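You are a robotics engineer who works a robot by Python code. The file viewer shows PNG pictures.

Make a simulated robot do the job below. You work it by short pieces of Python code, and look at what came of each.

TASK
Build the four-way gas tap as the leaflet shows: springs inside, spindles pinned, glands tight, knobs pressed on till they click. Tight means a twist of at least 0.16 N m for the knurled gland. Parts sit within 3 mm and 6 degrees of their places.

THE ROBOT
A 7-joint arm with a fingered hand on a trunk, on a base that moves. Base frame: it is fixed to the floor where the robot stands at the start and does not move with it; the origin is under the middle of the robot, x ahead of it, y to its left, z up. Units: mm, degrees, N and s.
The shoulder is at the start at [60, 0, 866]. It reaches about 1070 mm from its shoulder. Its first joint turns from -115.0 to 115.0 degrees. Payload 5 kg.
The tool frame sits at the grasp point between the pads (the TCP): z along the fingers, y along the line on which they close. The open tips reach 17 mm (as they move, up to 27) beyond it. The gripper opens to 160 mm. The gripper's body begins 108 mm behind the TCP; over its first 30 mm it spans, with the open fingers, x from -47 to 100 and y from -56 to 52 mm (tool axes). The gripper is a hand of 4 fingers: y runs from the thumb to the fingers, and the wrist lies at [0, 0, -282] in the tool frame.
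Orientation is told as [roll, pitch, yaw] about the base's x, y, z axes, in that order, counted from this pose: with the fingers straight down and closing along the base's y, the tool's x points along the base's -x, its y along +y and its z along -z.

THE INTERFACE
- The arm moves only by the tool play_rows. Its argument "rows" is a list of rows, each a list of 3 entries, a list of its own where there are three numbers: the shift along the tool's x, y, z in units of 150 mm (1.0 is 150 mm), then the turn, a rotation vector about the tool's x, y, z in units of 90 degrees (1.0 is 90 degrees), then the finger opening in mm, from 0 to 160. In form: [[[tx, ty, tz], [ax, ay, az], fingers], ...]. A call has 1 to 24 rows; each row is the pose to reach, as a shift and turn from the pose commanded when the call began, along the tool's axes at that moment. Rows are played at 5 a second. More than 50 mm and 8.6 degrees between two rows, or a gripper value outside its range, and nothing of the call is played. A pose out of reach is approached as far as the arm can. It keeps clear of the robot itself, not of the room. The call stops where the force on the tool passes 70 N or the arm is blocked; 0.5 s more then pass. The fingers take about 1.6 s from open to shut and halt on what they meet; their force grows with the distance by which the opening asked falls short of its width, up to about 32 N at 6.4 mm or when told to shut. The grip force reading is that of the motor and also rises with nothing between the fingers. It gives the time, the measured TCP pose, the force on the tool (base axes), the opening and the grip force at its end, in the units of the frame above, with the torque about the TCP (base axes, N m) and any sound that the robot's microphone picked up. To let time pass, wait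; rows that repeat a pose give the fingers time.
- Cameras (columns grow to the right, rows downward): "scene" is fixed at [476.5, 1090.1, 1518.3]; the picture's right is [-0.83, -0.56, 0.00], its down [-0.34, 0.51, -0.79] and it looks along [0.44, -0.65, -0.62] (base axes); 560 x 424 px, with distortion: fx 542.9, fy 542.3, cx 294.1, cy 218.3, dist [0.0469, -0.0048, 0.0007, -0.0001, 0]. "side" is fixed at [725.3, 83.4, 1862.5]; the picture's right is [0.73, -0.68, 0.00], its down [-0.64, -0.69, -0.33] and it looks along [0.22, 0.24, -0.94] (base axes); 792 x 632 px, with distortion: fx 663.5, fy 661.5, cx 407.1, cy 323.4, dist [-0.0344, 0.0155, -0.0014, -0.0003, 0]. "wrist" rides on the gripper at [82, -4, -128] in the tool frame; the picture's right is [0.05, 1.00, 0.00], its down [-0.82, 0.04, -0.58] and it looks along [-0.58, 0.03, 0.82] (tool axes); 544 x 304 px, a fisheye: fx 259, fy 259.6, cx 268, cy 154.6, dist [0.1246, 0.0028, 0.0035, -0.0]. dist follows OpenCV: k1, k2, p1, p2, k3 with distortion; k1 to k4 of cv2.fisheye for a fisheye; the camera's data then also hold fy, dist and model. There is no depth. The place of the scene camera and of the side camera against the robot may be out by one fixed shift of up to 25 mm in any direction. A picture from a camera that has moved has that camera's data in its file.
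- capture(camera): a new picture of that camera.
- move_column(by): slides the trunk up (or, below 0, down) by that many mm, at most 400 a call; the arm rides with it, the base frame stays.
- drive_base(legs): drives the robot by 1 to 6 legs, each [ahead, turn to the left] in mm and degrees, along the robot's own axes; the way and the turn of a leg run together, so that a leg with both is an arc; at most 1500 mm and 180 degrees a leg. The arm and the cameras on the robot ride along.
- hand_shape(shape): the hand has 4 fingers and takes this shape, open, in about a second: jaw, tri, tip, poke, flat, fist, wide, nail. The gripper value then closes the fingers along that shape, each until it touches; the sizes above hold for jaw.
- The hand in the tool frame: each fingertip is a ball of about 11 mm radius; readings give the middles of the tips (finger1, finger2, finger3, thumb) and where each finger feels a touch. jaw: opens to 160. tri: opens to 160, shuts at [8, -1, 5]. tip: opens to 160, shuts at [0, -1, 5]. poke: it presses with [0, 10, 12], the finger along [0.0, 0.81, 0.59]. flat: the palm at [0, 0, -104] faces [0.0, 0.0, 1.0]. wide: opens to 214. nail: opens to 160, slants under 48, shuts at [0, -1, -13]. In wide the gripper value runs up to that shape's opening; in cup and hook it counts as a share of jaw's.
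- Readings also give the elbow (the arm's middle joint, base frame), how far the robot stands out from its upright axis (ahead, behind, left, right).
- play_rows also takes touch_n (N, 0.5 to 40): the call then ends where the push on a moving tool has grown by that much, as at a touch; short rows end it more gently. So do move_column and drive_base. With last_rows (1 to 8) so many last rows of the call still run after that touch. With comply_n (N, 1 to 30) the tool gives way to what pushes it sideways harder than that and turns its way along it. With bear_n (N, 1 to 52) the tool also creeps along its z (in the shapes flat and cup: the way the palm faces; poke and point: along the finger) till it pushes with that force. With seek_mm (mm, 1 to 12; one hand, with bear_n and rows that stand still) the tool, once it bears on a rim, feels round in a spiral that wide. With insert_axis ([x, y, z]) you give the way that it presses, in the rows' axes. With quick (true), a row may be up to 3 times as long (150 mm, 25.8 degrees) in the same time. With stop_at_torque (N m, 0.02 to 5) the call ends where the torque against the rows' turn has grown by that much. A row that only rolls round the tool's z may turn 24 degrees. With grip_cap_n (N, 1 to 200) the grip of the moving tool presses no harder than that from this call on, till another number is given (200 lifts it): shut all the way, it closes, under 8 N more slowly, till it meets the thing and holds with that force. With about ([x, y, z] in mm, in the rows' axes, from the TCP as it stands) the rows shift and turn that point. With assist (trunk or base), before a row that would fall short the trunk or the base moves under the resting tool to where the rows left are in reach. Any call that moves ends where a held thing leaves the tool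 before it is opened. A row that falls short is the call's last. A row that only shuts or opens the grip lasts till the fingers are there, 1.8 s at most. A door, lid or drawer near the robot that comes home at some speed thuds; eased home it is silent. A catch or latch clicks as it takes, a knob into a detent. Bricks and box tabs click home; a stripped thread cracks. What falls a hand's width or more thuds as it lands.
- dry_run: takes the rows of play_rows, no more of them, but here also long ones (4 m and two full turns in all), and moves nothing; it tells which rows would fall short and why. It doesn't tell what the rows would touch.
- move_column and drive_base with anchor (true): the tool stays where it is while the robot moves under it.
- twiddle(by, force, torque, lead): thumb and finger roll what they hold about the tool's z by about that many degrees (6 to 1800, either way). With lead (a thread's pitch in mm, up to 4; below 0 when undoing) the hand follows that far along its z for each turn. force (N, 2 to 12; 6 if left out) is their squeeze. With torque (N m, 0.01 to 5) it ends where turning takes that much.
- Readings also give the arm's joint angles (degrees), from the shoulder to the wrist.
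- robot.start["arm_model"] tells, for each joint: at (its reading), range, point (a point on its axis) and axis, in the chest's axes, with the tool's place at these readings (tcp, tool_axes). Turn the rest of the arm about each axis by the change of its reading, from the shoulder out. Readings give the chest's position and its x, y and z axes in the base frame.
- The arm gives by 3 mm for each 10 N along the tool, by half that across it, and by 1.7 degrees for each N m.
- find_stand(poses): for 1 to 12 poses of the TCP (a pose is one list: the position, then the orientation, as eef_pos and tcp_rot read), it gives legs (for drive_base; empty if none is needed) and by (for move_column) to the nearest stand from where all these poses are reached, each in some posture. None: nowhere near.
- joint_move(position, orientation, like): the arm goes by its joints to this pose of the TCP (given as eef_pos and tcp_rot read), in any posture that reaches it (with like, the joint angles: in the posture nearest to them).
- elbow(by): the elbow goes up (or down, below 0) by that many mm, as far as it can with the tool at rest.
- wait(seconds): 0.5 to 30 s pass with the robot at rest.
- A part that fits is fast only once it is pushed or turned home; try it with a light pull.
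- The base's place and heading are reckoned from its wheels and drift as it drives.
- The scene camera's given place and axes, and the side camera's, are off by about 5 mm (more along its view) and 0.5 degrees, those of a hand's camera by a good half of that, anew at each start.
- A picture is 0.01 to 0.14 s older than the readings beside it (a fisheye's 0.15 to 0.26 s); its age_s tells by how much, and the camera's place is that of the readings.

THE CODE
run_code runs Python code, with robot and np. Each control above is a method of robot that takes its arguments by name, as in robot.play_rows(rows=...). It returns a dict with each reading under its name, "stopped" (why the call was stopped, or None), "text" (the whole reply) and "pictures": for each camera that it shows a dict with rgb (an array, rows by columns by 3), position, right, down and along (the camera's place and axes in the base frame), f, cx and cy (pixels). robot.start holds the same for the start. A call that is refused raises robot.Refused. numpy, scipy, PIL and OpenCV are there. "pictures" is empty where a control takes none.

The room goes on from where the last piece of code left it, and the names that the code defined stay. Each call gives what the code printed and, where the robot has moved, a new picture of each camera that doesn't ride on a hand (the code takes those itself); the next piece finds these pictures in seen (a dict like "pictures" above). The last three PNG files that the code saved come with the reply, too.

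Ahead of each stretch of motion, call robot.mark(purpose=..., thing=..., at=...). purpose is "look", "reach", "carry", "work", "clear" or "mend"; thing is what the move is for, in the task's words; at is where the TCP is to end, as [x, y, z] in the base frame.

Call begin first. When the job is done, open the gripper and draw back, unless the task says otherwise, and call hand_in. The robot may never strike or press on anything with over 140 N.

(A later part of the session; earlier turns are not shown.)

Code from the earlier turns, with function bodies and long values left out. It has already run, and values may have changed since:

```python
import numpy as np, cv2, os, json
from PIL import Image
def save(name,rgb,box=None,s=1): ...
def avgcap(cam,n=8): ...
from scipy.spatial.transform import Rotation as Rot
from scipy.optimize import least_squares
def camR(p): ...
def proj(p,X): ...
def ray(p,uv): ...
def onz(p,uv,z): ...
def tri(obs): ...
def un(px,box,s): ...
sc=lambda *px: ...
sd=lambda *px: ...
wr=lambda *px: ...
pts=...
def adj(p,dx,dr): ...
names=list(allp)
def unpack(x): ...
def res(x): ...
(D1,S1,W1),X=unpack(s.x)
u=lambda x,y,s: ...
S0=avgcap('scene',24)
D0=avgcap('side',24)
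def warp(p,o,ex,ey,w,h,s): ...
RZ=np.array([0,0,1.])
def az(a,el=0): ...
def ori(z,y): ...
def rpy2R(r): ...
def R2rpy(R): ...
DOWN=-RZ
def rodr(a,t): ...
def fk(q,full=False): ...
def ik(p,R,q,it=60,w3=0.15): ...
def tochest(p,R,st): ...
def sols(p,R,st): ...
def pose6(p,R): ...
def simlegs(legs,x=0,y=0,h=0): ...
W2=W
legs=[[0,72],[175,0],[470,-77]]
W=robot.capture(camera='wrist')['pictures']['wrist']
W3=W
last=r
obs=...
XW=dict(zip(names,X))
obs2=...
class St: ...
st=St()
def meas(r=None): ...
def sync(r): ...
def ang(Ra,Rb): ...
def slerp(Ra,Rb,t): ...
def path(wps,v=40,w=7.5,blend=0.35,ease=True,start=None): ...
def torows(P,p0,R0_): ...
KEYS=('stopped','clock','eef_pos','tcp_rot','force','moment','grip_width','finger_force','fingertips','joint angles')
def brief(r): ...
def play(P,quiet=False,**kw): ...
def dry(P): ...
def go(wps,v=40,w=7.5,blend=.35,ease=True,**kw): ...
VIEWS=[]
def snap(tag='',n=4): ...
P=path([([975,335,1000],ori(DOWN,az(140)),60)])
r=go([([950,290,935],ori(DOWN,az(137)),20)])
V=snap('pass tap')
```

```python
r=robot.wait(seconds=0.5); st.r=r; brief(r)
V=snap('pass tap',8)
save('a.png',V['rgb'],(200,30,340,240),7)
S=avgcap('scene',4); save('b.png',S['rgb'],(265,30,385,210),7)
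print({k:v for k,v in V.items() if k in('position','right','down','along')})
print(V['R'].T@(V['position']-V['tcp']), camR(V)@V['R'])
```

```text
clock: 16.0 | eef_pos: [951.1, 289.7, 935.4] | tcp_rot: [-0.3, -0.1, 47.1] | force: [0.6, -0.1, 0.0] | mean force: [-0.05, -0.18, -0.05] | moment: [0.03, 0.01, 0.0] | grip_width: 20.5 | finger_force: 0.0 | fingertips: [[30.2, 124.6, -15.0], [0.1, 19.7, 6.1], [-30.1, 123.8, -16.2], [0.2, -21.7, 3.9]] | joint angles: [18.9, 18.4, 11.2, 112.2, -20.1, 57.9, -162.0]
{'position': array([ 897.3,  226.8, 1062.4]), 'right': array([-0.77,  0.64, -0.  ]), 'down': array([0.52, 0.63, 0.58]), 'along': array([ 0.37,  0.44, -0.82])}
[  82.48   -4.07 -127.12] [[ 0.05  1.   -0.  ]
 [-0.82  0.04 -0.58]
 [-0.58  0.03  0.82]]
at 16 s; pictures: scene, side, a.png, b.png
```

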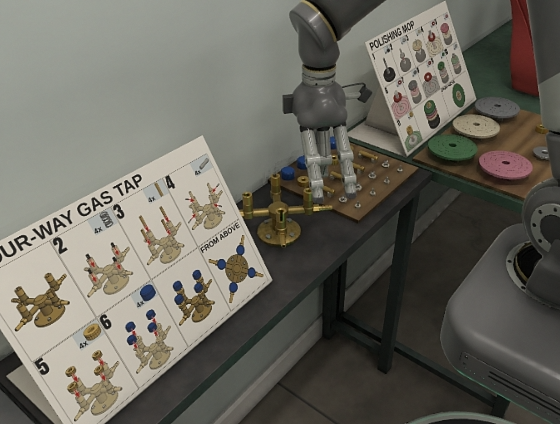

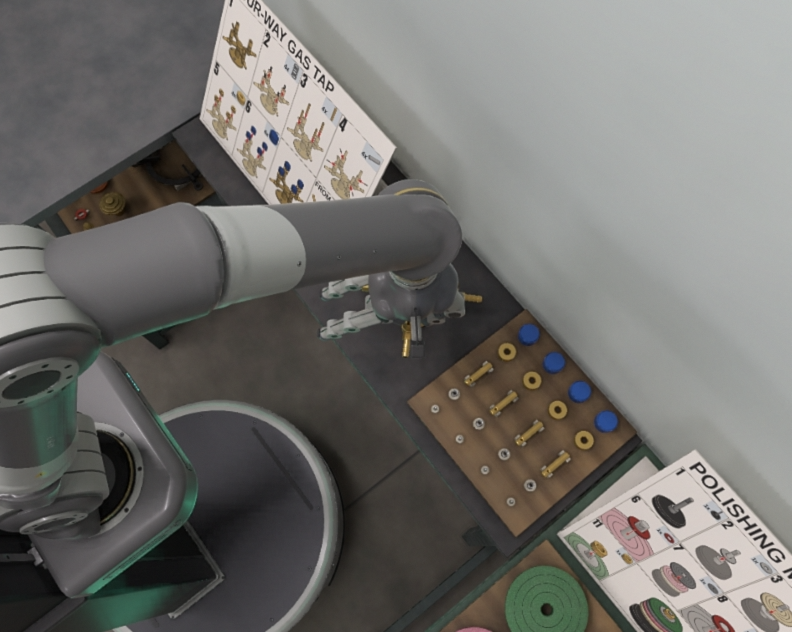

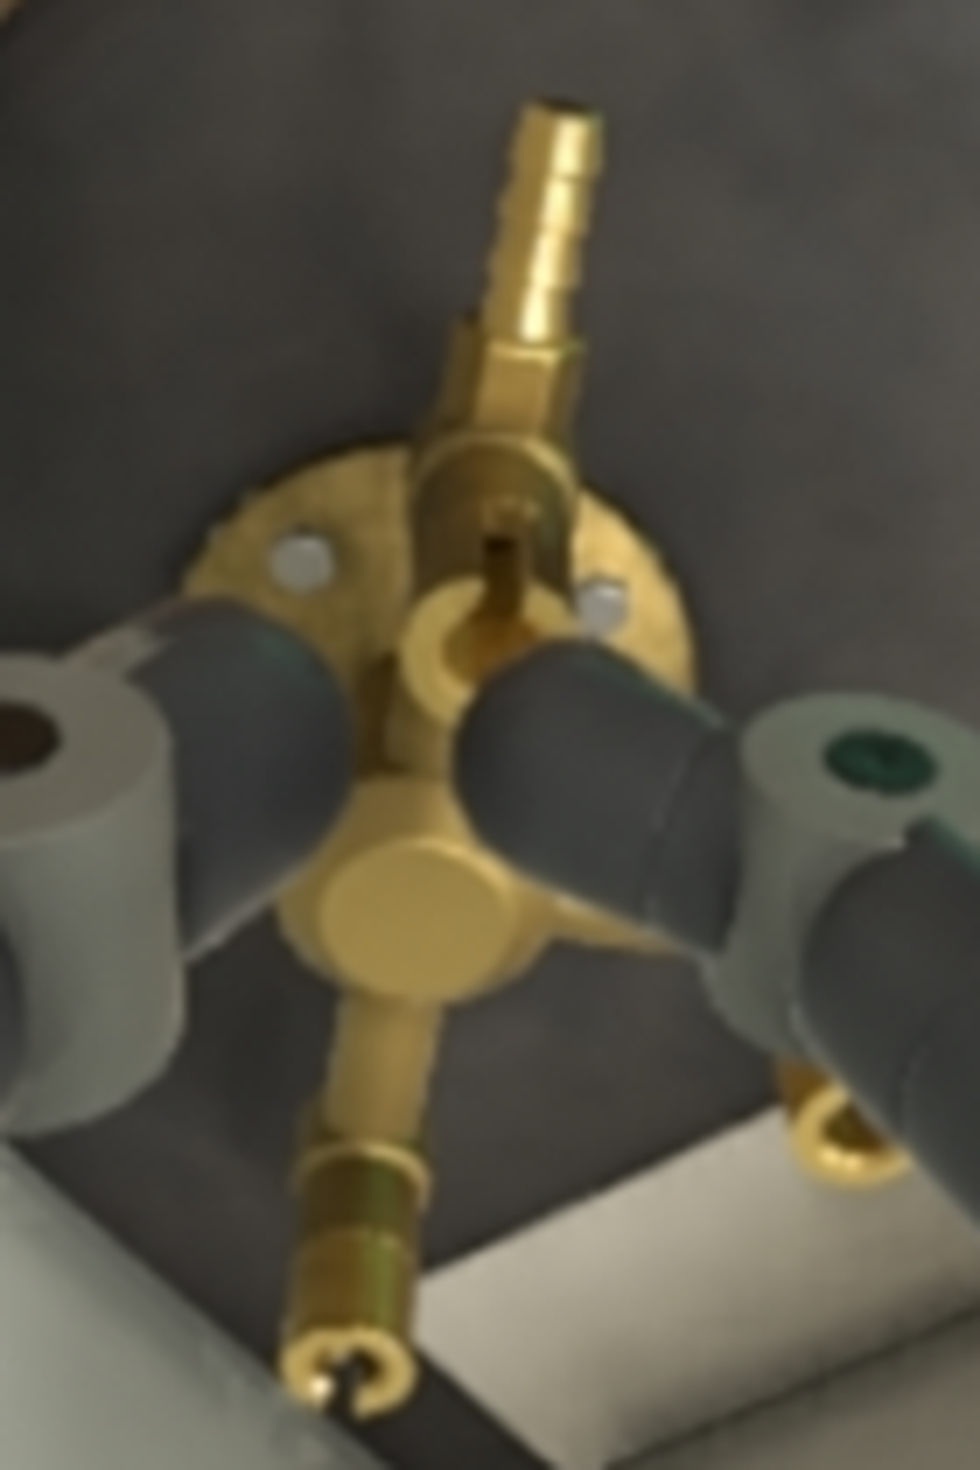

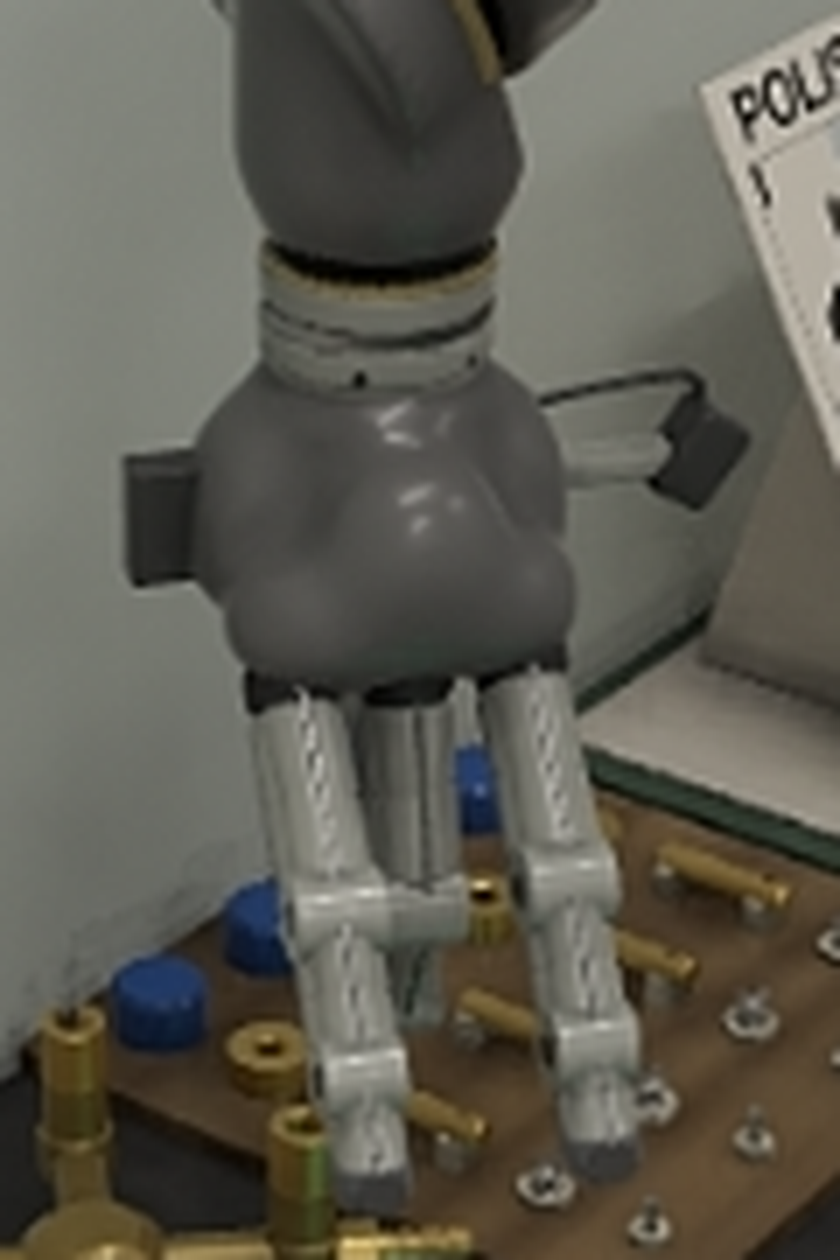

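```python
V=snap('pass tap b',4); print(V['age_s'])
save('a.png',V['rgb'],(200,30,340,240),5)
r=robot.wait(seconds=0.5); st.r=r; brief(r)
V=snap('pass tap c',8); print(V['age_s'])
save('b.png',V['rgb'],(200,30,340,240),7)
```

```text
0.236
clock: 16.5 | eef_pos: [951.1, 289.7, 935.4] | tcp_rot: [-0.1, -0.1, 46.9] | force: [-0.2, -0.9, 0.3] | mean force: [-0.15, 0.22, -0.36] | moment: [0.01, 0.03, -0.02] | grip_width: 19.7 | finger_force: 0.1 | fingertips: [[30.2, 124.6, -15.0], [-0.1, 20.6, 6.1], [-30.1, 123.8, -16.2], [0.4, -23.0, 4.1]] | joint angles: [18.9, 18.4, 11.2, 112.2, -20.1, 57.9, -162.0]
0.246
at 16 s; pictures: scene, side, a.png, b.png
```

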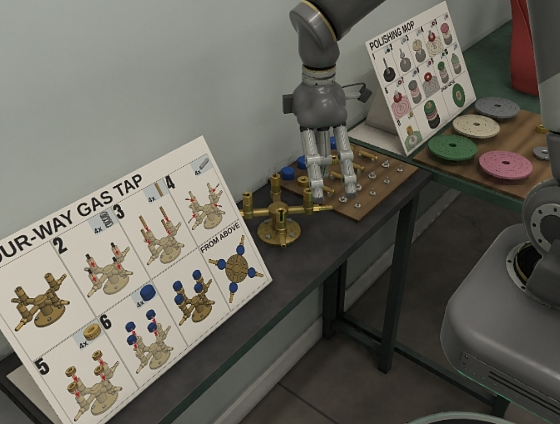

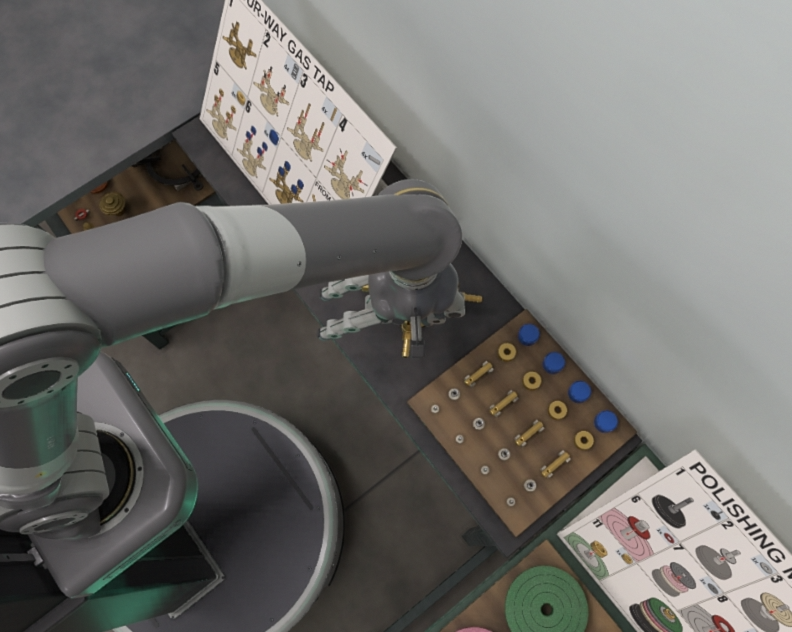

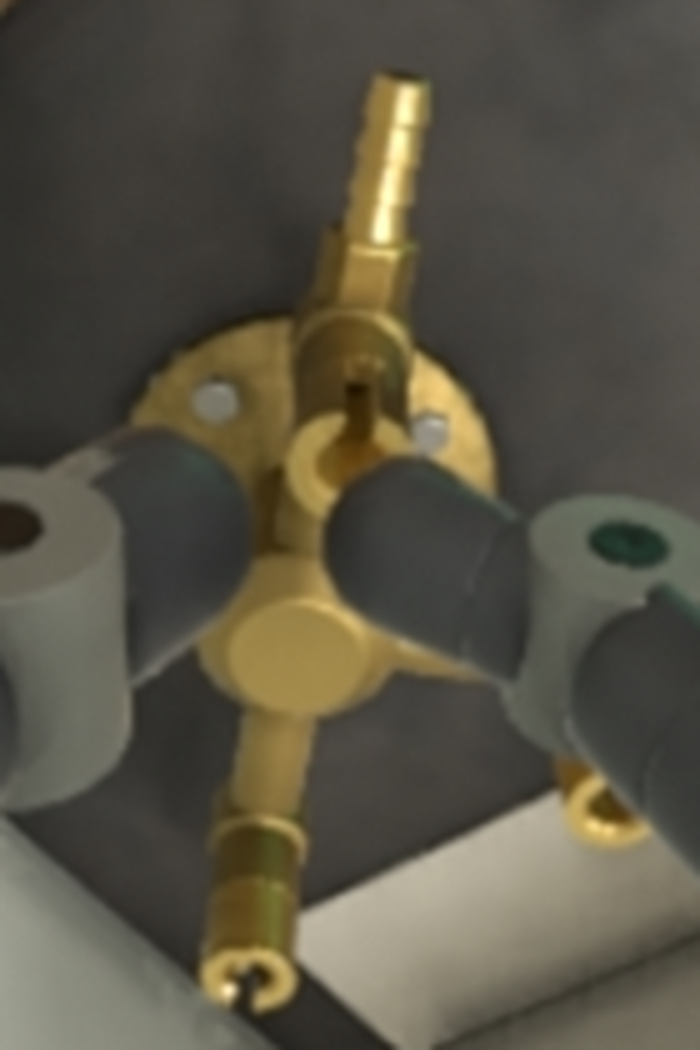

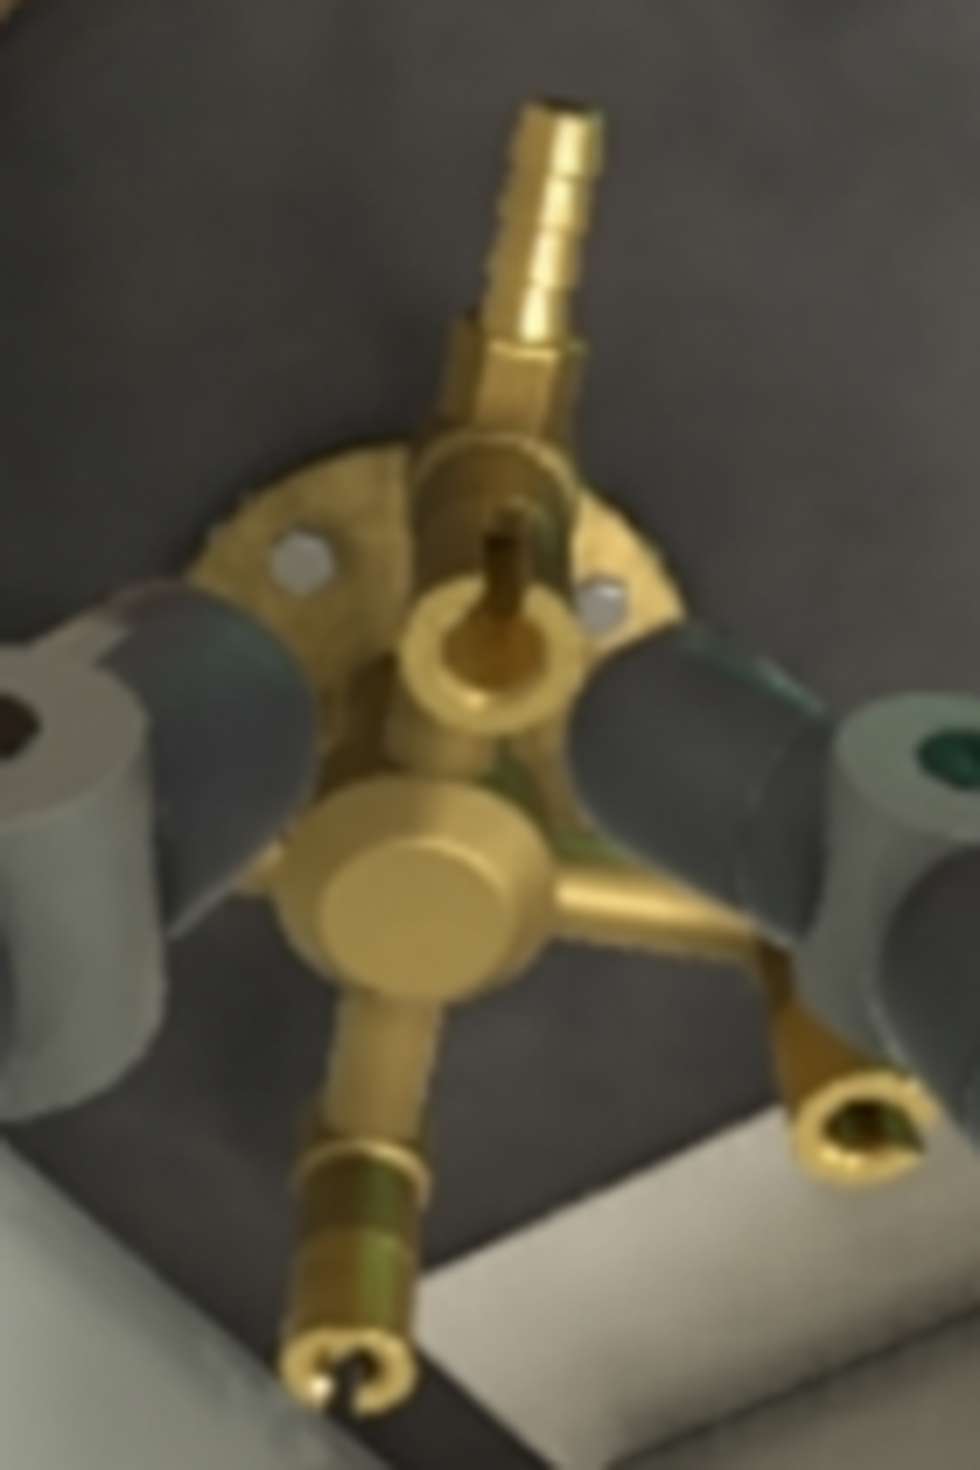

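```python
VA=VIEWS[-1]
save('a.png',VA['rgb'],(0,0,272,152),6)
w7=lambda *px: un(px,(200,30),7); w3=lambda *px: un(px,(0,0),3)
OBS=[]  # (view, name, uv, sigma)
for k,(a,b,c) in pts.items():
    if k.startswith(('post','hub','knob','gl','bc','sph','pinh')):
        OBS+= [(D0,k,a,.35),(S0,k,b,.35)]
for k,v in obs.items():
    if k!='leafTR': OBS.append((W3,k,v,.6))
for k,v in {'postNear':w7(493,654),'postFar':w7(348,1372),'postL':w7(866,1127),'hub':w7(418,922),'gl1':w3(353,162),'knob1':w3(277,243)}.items(): OBS.append((VA,k,v,.35))
W3['tcp'],W3['R']=meas(last)
PT={k:XW[k]+[-11,-15,-3] for k in XW}
HE=np.zeros(6); FX={'D':np.array([-9,-33,-7,-.27,.36,0.]),'S':np.array([-13,-14,-1,0,0,0.])}
def wcam(v,he=None,dv=np.zeros(6)):
    he=HE if he is None else he
    q=adj(v,v['R']@he[:3]+dv[:3],v['R']@he[3:]+dv[3:]); return q
TIPOBS=[]
def ba(verbose=True):
    global HE
    nm=sorted({o[1] for o in OBS}); vs=[]
    for o in OBS:
        if o[0]['model']=='fisheye' and not any(o[0] is v for v in vs): vs.append(o[0])
    vi={id(v):i for i,v in enumerate(vs)}; n0=18+6*len(vs)
    grp={}
    for v,k,uv,s in OBS: grp.setdefault(id(v),[v,[],[],[]]); g=grp[id(v)]; g[1].append(nm.index(k)); g[2].append(uv); g[3].append(s)
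    def cam(v,x):
        if v is D0: return adj(D0,x[6:9],x[9:12])
        if v is S0: return adj(S0,x[12:15],x[15:18])
        i=vi[id(v)]; return wcam(v,x[:6],x[18+6*i:24+6*i])
    def res(x):
        X=x[n0:].reshape(-1,3); r=[x[:3]/2.5,x[3:6]/.3,x[6:9]/40,x[9:12]/1,x[12:15]/40,x[15:18]/1,(x[18:n0].reshape(-1,6)/[.35,.35,.35,.08,.08,.08]).ravel()]
        for v,ix,uv,s in grp.values(): r.append(((proj(cam(v,x),X[ix])-np.array(uv))/np.array(s)[:,None]).ravel())
        for v,pt,uv,s in TIPOBS: r.append((proj(wcam(v,x[:6]),v['tcp']+v['R']@pt)[0]-uv)/s)
        for grpn in (['postL','postFar','postR','postNear'],['gl1','gl4'],['knob1','knob4'],['bc1','bc2','bc3']):
            z=X[[nm.index(k) for k in grpn],2]; r.append((z-z.mean())/.3)
        return np.concatenate(r)
    x0=np.r_[HE,FX['D'],FX['S'],np.zeros(6*len(vs)),np.concatenate([PT[k] for k in nm])]
    s=least_squares(res,x0,loss='soft_l1'); x=s.x
    HE=x[:6]; FX['D']=x[6:12]; FX['S']=x[12:18]
    for k,p in zip(nm,x[n0:].reshape(-1,3)): PT[k]=p
    for v in vs: v['dv']=x[18+6*vi[id(v)]:24+6*vi[id(v)]]
    if verbose:
        print('cost',s.cost,'n',len(s.fun)-len(x),'HE',HE,FX)
        for k in nm: print(k,PT[k],[ (v.get('tag','fix'),np.round(proj(cam(v,x),PT[k])[0]-uv,1).tolist()) for v,kk,uv,s_ in OBS if kk==k and np.abs(proj(cam(v,x),PT[k])[0]-uv).max()>2*s_])
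ba()
print(proj(VA,[VA['tcp']+VA['R']@np.array(f) for f in ([0,20.2,6.1],[0.3,-22.5,4])]), w7(572+128,745),w7(320-130,712))
```

```text
cost 14.361234030213325 n 53 HE [-1.48  1.18 -0.1   0.18 -0.41 -0.17] {'D': array([  4.9 , -17.8 , -20.72,  -0.51,   0.37,  -0.31]), 'S': array([  9.15, -35.46,  -5.36,   0.16,  -0.38,  -0.25])}
bc1 [880.38 222.81 795.42] []
bc2 [857.59 -40.54 795.41] []
bc3 [1133.01  201.36  795.39] []
gl1 [1053.2   170.34  809.13] []
gl4 [1037.06  -11.97  809.03] []
hub [1004.32  341.15  857.73] []
knob1 [1099.65  166.59  813.47] [('pass tap c', [-0.1, 1.1])]
knob4 [1084.39  -15.98  813.5 ] []
pinh1 [903.31 183.62 802.92] []
pinh4 [887.7    1.22 800.89] []
postFar [1050.81  379.72  890.41] []
postL [964.78 386.61 890.36] []
postNear [957.71 301.15 890.42] []
postR [1043.07  294.11  890.35] []
sph1 [942.32 180.18 801.63] []
sph4 [926.99  -2.44 801.18] []
[[300.9  140.72]
 [230.18 138.85]] [299.57 136.  ] [226.71 131.29]
at 16 s; pictures: a.png
```

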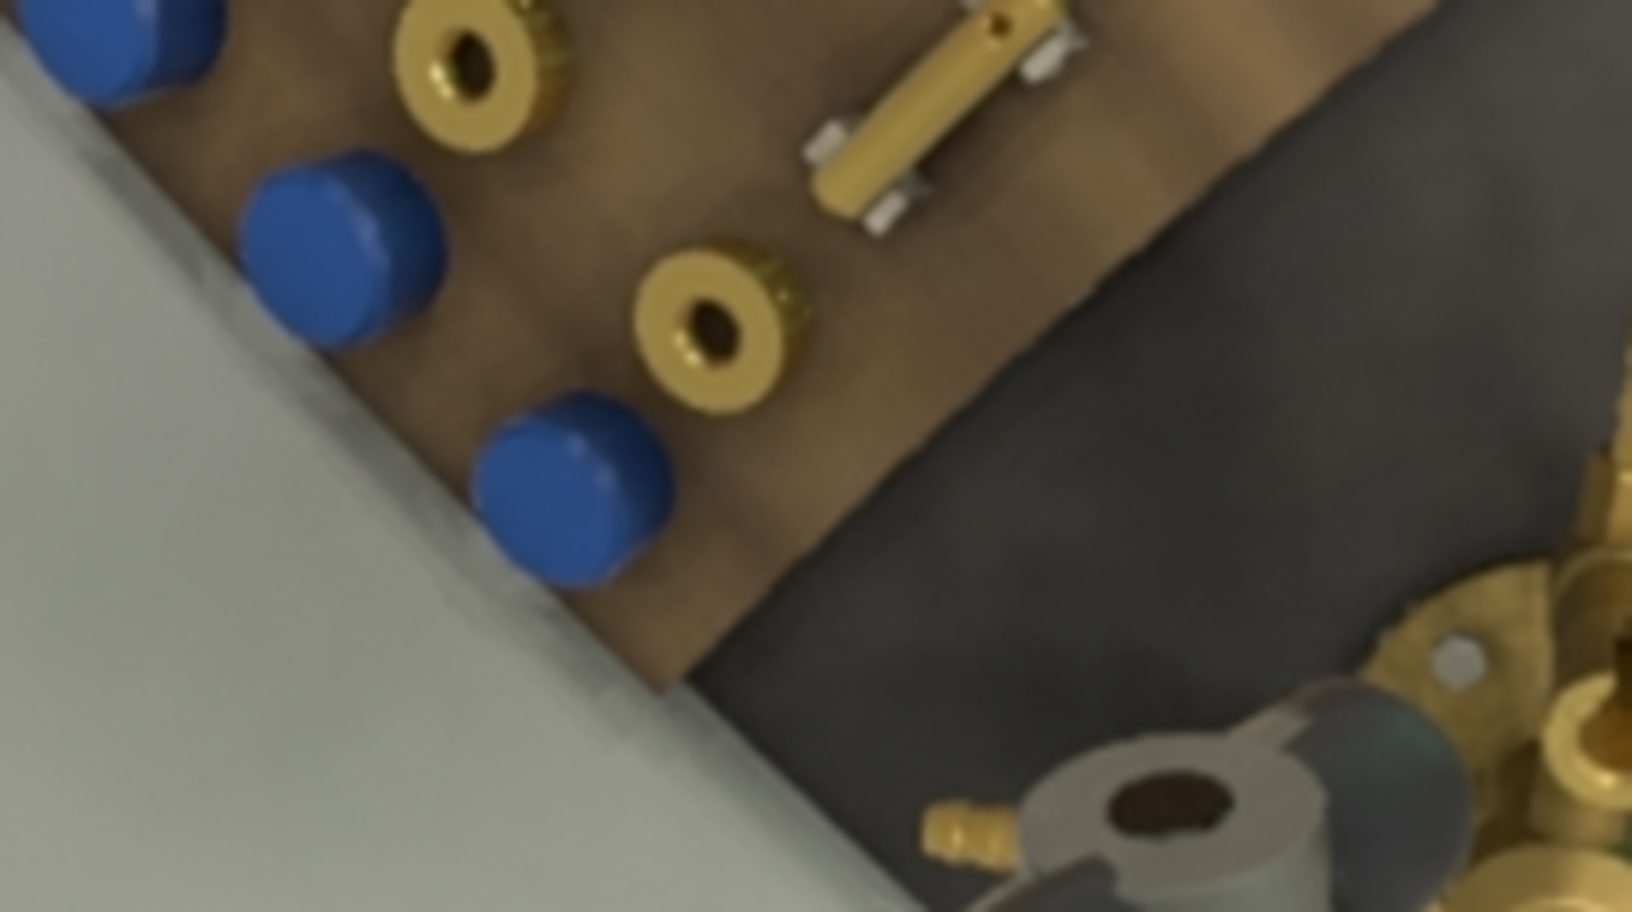

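```python
w6=lambda *px: un(px,(0,0),6)
r=go([([938,180,875],None,20)]); r=robot.wait(seconds=0.5); st.r=r; brief(r)
VB=snap('over spr1',8); save('a.png',VB['rgb'],None,3)
```

```text
err [-0.2 -1.  -0.5] 0.17
clock: 18.0 | eef_pos: [937.8, 179.0, 874.5] | tcp_rot: [-0.1, -0.1, 46.9] | force: [-0.5, -0.3, 0.2] | moment: [-0.04, 0.02, -0.01] | grip_width: 19.6 | finger_force: 0.0 | fingertips: [[29.9, 125.3, -15.4], [-0.1, 20.6, 6.1], [-29.9, 125.5, -14.5], [0.4, -23.0, 4.1]] | joint angles: [32.6, 27.3, 13.1, 109.6, -22.0, 51.1, -169.4] | joints allow a turn about the tool's z of: [360.0, -20.0]
clock: 18.5 | eef_pos: [937.8, 179.0, 874.6] | tcp_rot: [-0.1, -0.1, 46.9] | force: [-0.1, 0.8, -0.1] | mean force: [0.06, 0.07, 0.17] | moment: [-0.05, 0.01, -0.01] | grip_width: 19.6 | finger_force: 0.1 | fingertips: [[29.9, 125.3, -15.4], [-0.1, 20.6, 6.1], [-29.9, 125.5, -14.5], [0.4, -23.0, 4.1]] | joint angles: [32.5, 27.3, 13.1, 109.6, -22.0, 51.0, -169.3]
at 18 s; pictures: scene, side, a.png
```

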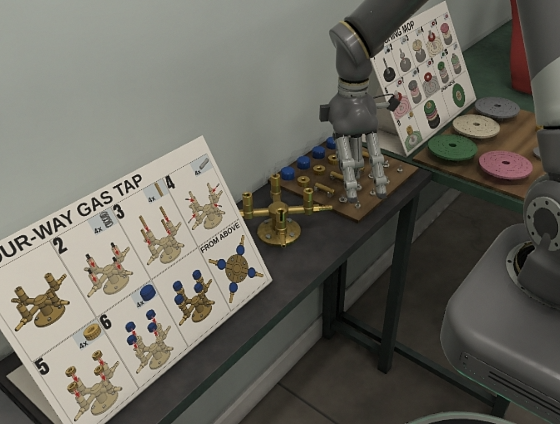

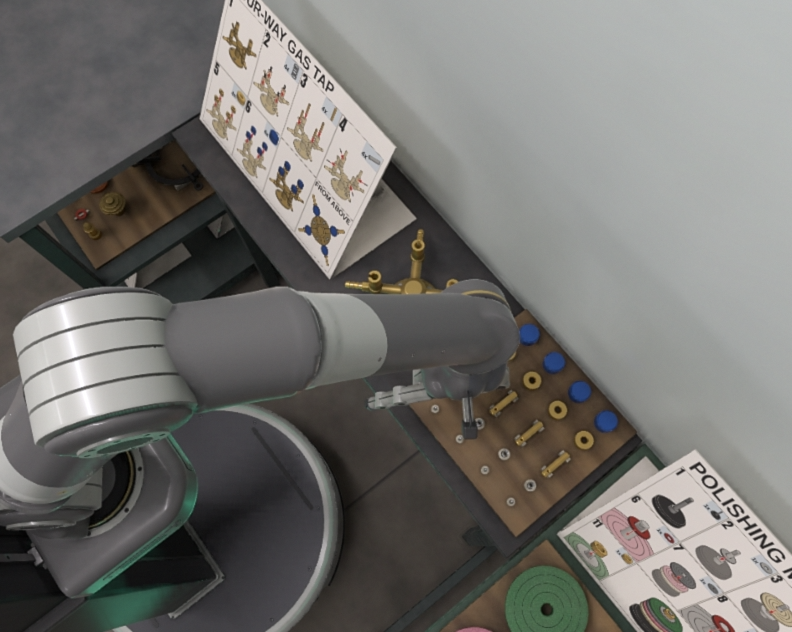

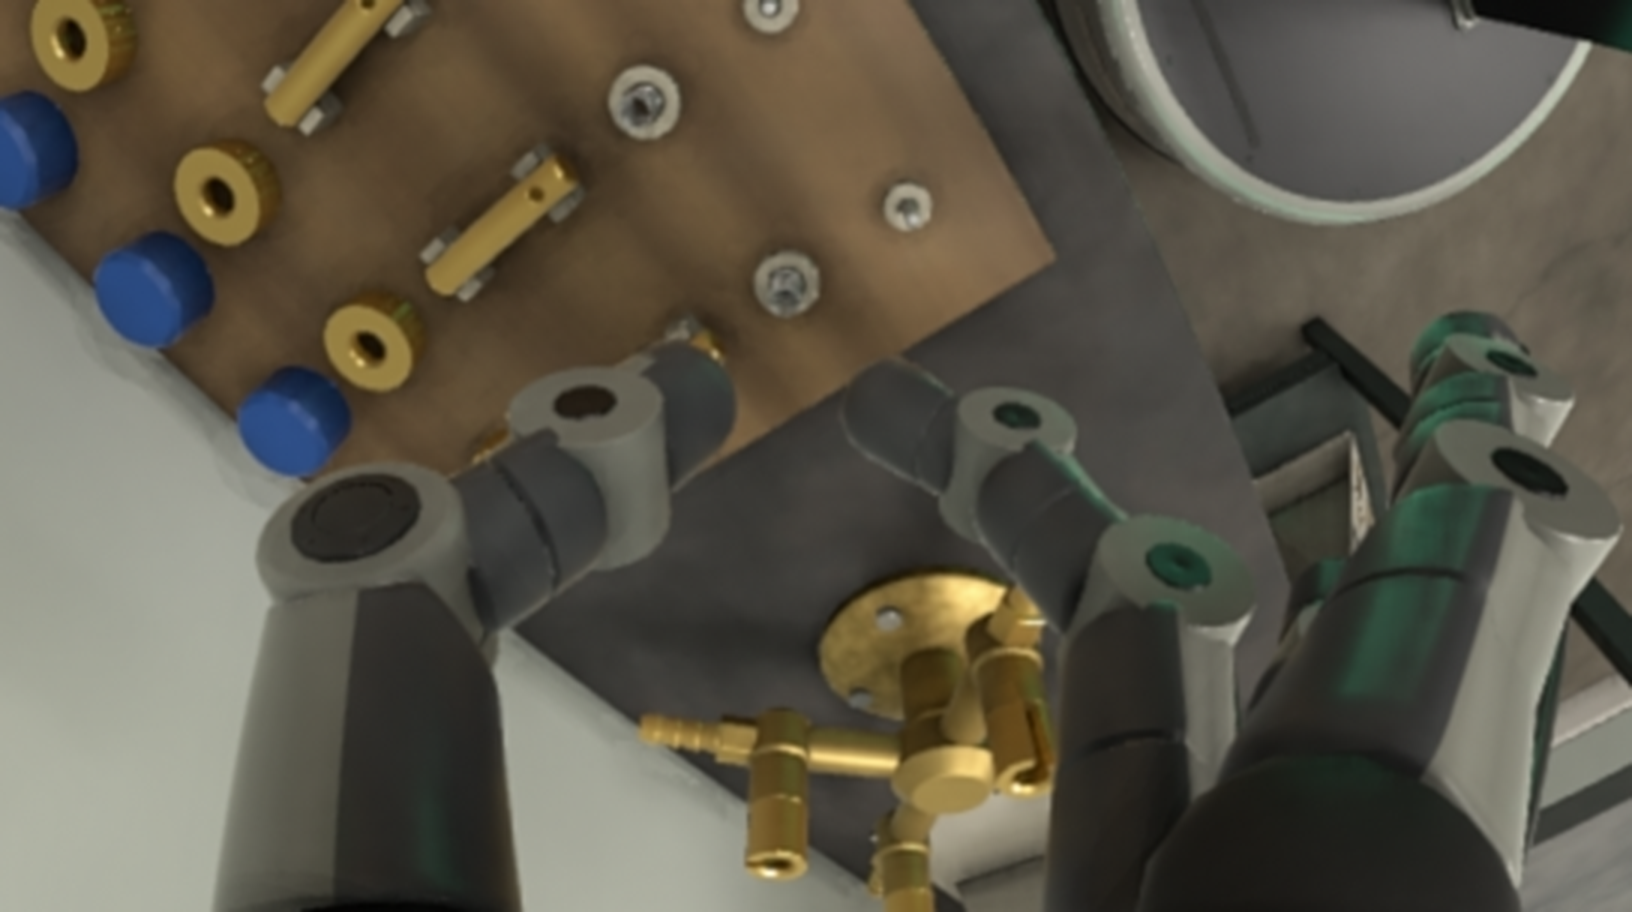

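```python
from scipy.ndimage import map_coordinates, gaussian_filter
from PIL import ImageDraw
def cam(v):
    if v is D0: return adj(D0,FX['D'][:3],FX['D'][3:])
    if v is S0: return adj(S0,FX['S'][:3],FX['S'][3:])
    return wcam(v,None,v.get('dv',np.zeros(6)))
def lum(rgb,w=(.4,.5,.1)): return rgb.astype(float)@np.array(w)
def circ(X,r,n=48,N=RZ,a0=0,a1=360):
    N=np.array(N,float); e1=np.array([1.,0,0]) if abs(N[2])>.9 else np.cross(RZ,N); e1=e1-N*(e1@N); e1/=np.linalg.norm(e1); e2=np.cross(N,e1)
    t=np.radians(np.linspace(a0,a1,n,endpoint=False)); return np.array(X)+r*(np.cos(t)[:,None]*e1+np.sin(t)[:,None]*e2)
def fitcirc(v,uv,z,r,sgn=-1,w=(.4,.5,.1),win=(2.5,1.5,1.2),fixr=False):
    c=cam(v); I=lum(v['rgb'],w); X=onz(c,uv,z)[0]; r0=r
    for wi in win:
        P=circ(X,r); U=proj(c,P); T=np.roll(U,-1,0)-np.roll(U,1,0); Nn=np.c_[T[:,1],-T[:,0]]; Nn/=np.linalg.norm(Nn,axis=1,keepdims=True)
        Nn*=np.sign(((U-U.mean(0))*Nn).sum(1))[:,None]
        s=np.arange(-wi,wi+.01,.1); Q=U[:,None]+s[None,:,None]*Nn[:,None]
        f=lambda Q: map_coordinates(I,[Q[...,1],Q[...,0]],order=3,mode='nearest')
        G=sgn*(f(Q+.4*Nn[:,None])-f(Q-.4*Nn[:,None]))
        if sgn==0: G=abs(f(Q+.4*Nn[:,None])-f(Q-.4*Nn[:,None]))
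        j=G.argmax(1); g=G.max(1); ok=(j>0)&(j<len(s)-1)&(g>4)&(U[:,0]>1)&(U[:,1]>1)&(U[:,0]<I.shape[1]-2)&(U[:,1]<I.shape[0]-2)
        E=(U+s[j][:,None]*Nn)[ok]; Nk=Nn[ok]; wt=np.sqrt(np.minimum(g[ok]/20,1)); D=(P[ok]-X)/r
        def res(x): return np.r_[((proj(c,np.r_[x[:2],z]+x[2]*D)-E)*Nk).sum(1)*wt,(x[2]-r0)*(30 if fixr else .3)]
        so=least_squares(res,np.r_[X[:2],r],loss='cauchy',f_scale=.25); X=np.r_[so.x[:2],z]; r=so.x[2]
    return X,r,np.median(abs(so.fun)),ok.sum(),proj(c,X)[0]
def tile(v,uv,half,s,curves=(),label='',c=None):
    x0,y0=uv[0]-half,uv[1]-half; n=int(2*half*s)
    xs,ys=np.meshgrid(x0+np.arange(n)/s,y0+np.arange(n)/s)
    im=Image.fromarray(cv2.remap(v['rgb'],xs.astype(np.float32),ys.astype(np.float32),cv2.INTER_CUBIC)); d=ImageDraw.Draw(im)
    c=c or cam(v)
    for i,C in enumerate(curves):
        U=(proj(c,C)-[x0,y0])*s
        for x,y in U: d.ellipse([x-1,y-1,x+1,y+1],fill=[(255,0,0),(0,255,255),(255,0,255),(0,255,0)][i%4])
    d.text((2,2),label,fill=(255,255,255)); return im
def sheet(T,name,cols=6):
    w=max(t.width for t in T);h=max(t.height for t in T); im=Image.new('RGB',(w*min(cols,len(T)),h*((len(T)+cols-1)//cols)))
    for i,t in enumerate(T): im.paste(t,(w*(i%cols),h*(i//cols)))
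    im.save(name)
for k,v in {'postNear':w3(1024,778),'postR':w3(777,864),'hub':w3(945,792),'gl1':w3(369,348),'knob1':w3(283,430),'sph1':w3(787,284),'pinh1':w3(908,206),'bc1':w3(1055,259)}.items(): OBS.append((VB,k,v,.4))
OBS=[o for o in OBS if not(o[0] is VA and o[1]=='knob1')]; OBS+=[(VA,'knob1',w6(548,508),.5),(VA,'bc3',w6(662,697),.5)]
ba()
```

```text
cost 445.23669207557015 n 71 HE [-1.05  4.08 -0.08  0.13 -0.28 -0.28] {'D': array([-17.4 ,  -9.18, -19.64,  -0.87,  -0.66,  -0.65]), 'S': array([ -0.56, -27.39,  -0.03,   0.38,  -0.51,  -0.14])}
bc1 [878.02 226.17 791.24] [('fix', [-0.9, -0.1])]
bc2 [854.85 -40.09 791.09] []
bc3 [1135.15  202.95  791.1 ] []
gl1 [1054.76  169.08  801.07] [('fix', [1.3, 1.1]), ('over spr1', [43.3, 40.1])]
gl4 [1037.75  -13.14  801.14] []
hub [1003.38  344.16  853.85] []
knob1 [1103.25  165.86  807.41] [('fix', [1.5, 0.8]), ('over spr1', [41.8, 37.8])]
knob4 [1085.36  -17.13  807.44] []
pinh1 [901.97 185.59 797.99] []
pinh4 [885.55   1.65 795.55] []
postFar [1050.6   383.01  886.9 ] []
postL [963.31 390.26 886.89] []
postNear [956.12 303.67 886.85] []
postR [1041.54  297.62  886.87] [('fix', [-0.7, 0.1]), ('over spr1', [-1.0, 0.1])]
sph1 [941.45 182.48 797.37] []
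sph4 [925.37  -2.33 795.68] []
at 18 s; pictures: none, as the robot has not moved
```

```python
OBS=[o for o in OBS if not(o[0] is VB and o[1] in('knob1','gl1'))]
for b in('gl','knob','sph','pinh'):
    for i in(2,3): PT[f'{b}{i}']=PT[b+'1']+(PT[b+'4']-PT[b+'1'])*(i-1)/3
ba(False)
RAD={'post':10.6,'hub':11.5,'gl':15.2,'sph':9.3,'pinh':6.8}
def kind(k):
    for b in RAD:
        if k.startswith(b): return b
def autofit(v,keys,half=22,s=6,add=True,sig=.2):
    global OBS
    T=[]
    for k in keys:
        uv=proj(cam(v),PT[k])[0]; b=kind(k)
        w=(.1,.3,.6) if b in('sph','pinh') else (.6,.6,-.2)
        X,r,e,n,uv2=fitcirc(v,uv,PT[k][2],RAD[b],w=w)
        print(v.get('tag','fix'),k,X-PT[k],round(r,2),round(e,2),n)
        T.append(tile(v,uv2,half,s,[circ(X,r,32),X[None]],k))
        if add: OBS=[o for o in OBS if not(o[0] is v and o[1]==k)]+[(v,k,uv2,sig)]
    return T
W3['tag']='W3'
T=autofit(D0,['postL','postFar','postR','postNear']+[f'{b}{i}' for b in('gl','sph','pinh') for i in(1,2,3,4)],12,10)
sheet(T,'a.png')
T=autofit(VA,['postNear','postL','postFar','gl1','gl2'],22,6)+autofit(VB,['postNear','postR','gl2','gl3','gl4','sph1','sph2','pinh1'],22,6)
sheet(T,'b.png',5)
T=autofit(S0,['postL','postFar','postR','postNear','gl1','gl2','gl3','gl4'],10,12,sig=.35)+autofit(W3,['postFar','postR','gl1','gl2','gl3','gl4'],12,10,sig=.3)
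sheet(T,'c.png')
ba()
```

```text
fix postL [0.03 0.86 0.  ] 10.07 0.08 46
fix postFar [0.11 0.56 0.  ] 10.11 0.08 48
fix postR [ 0.9  -0.37  0.  ] 10.03 0.09 46
fix postNear [-0.39  0.29  0.  ] 9.87 0.1 36
fix gl1 [0.26 0.68 0.  ] 14.28 0.09 48
fix gl2 [2.17 1.3  0.  ] 14.4 0.1 48
fix gl3 [2.78 0.47 0.  ] 14.41 0.01 48
fix gl4 [-0.09 -0.2   0.  ] 14.35 0.1 48
fix sph1 [ 0.05 -0.16  0.  ] 9.06 0.09 47
fix sph2 [ 2.54 -2.32  0.  ] 9.08 0.1 48
fix sph3 [ 3.19 -2.11  0.  ] 9.04 0.09 48
fix sph4 [-0.26  0.03  0.  ] 9.06 0.1 48
fix pinh1 [0.06 0.14 0.  ] 6.3 0.1 48
fix pinh2 [ 2.87 -2.44  0.  ] 6.15 0.09 48
fix pinh3 [ 3.48 -2.69  0.  ] 6.24 0.06 48
fix pinh4 [ 0.04 -0.35  0.  ] 6.21 0.07 48
pass tap c postNear [0.1  0.12 0.  ] 9.93 0.18 43
pass tap c postL [-0.13  0.22  0.  ] 9.99 0.13 41
pass tap c postFar [-0.11 -0.04  0.  ] 10.12 0.11 44
pass tap c gl1 [0.84 0.75 0.  ] 14.24 0.08 48
pass tap c gl2 [ 5.09 -1.29  0.  ] 14.28 0.08 21
over spr1 postNear [-0.56 -0.53  0.  ] 8.09 0.19 38
over spr1 postR [0.66 0.51 0.  ] 10.1 0.15 41
over spr1 gl2 [5.3  1.61 0.  ] 14.72 0.08 48
over spr1 gl3 [-0.72 -0.36  0.  ] 13.69 0.09 12
over spr1 gl4 [0.11 1.55 0.  ] 14.09 0.05 35
over spr1 sph1 [ 0.1  -0.04  0.  ] 9.17 0.2 48
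over spr1 sph2 [ 3.12 -2.2   0.  ] 9.16 0.11 48
over spr1 pinh1 [0.2  0.09 0.  ] 6.27 0.12 46
fix postL [-0.35  0.29  0.  ] 10.09 0.12 46
fix postFar [1.41 0.78 0.  ] 11.19 0.13 41
fix postR [ 0.91 -0.42  0.  ] 9.72 0.1 37
fix postNear [-0.64  0.51  0.  ] 10.02 0.18 48
fix gl1 [0.29 0.96 0.  ] 14.21 0.09 48
fix gl2 [ 5.69 -7.07  0.  ] 14.43 0.09 44
fix gl3 [ 5.91 -7.85  0.  ] 14.41 0.11 48
fix gl4 [-0.06  0.68  0.  ] 14.15 0.1 48
W3 postFar [ 0.55 -0.25  0.  ] 10.21 0.1 48
W3 postR [ 1.51 -0.86  0.  ] 10.57 0.1 46
W3 gl1 [ 1.2  -0.18  0.  ] 14.47 0.09 48
W3 gl2 [ 2.57 -3.72  0.  ] 14.56 0.09 48
W3 gl3 [ 3.29 -4.97  0.  ] 14.42 0.08 47
W3 gl4 [ 1.37 -1.66  0.  ] 14.42 0.09 48
cost 38.36037995499498 n 79 HE [-0.34  1.57 -0.09 -0.07 -0.39 -0.43] {'D': array([  2.82, -24.74, -16.15,  -0.25,   0.28,   0.15]), 'S': array([  0.57, -27.64,  -6.35,  -0.04,  -0.42,   0.06])}
bc1 [879.38 224.05 792.61] []
bc2 [858.77 -42.31 792.57] []
bc3 [1134.85  204.01  792.56] []
gl1 [1054.51  171.7   805.18] []
gl2 [1049.7   110.46  805.24] []
gl3 [1044.48   46.5   797.61] [('fix', [0.0, 2.0]), ('fix', [0.4, 2.1]), ('W3', [0.7, -0.7])]
gl4 [1039.93  -12.24  805.12] []
hub [1004.41  343.66  853.9 ] [('over spr1', [1.2, -0.2])]
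knob1 [1101.7   168.58  811.61] []
knob4 [1086.73  -15.72  811.58] [('W3', [-1.4, 0.7])]
pinh1 [903.38 183.73 798.93] []
pinh2 [901.09 123.51 783.15] []
pinh3 [896.23  61.02 782.28] []
pinh4 [888.92  -0.47 797.55] []
postFar [1051.4   383.25  886.75] []
postL [963.87 390.28 886.88] []
postNear [957.43 302.98 886.56] []
postR [1044.04  296.44  886.97] []
sph1 [942.83 180.59 797.84] []
sph2 [937.35 119.17 800.7 ] []
sph3 [925.47  57.92 837.12] []
sph4 [928.25  -3.42 798.24] []
at 18 s; pictures: a.png, b.png, c.png
```

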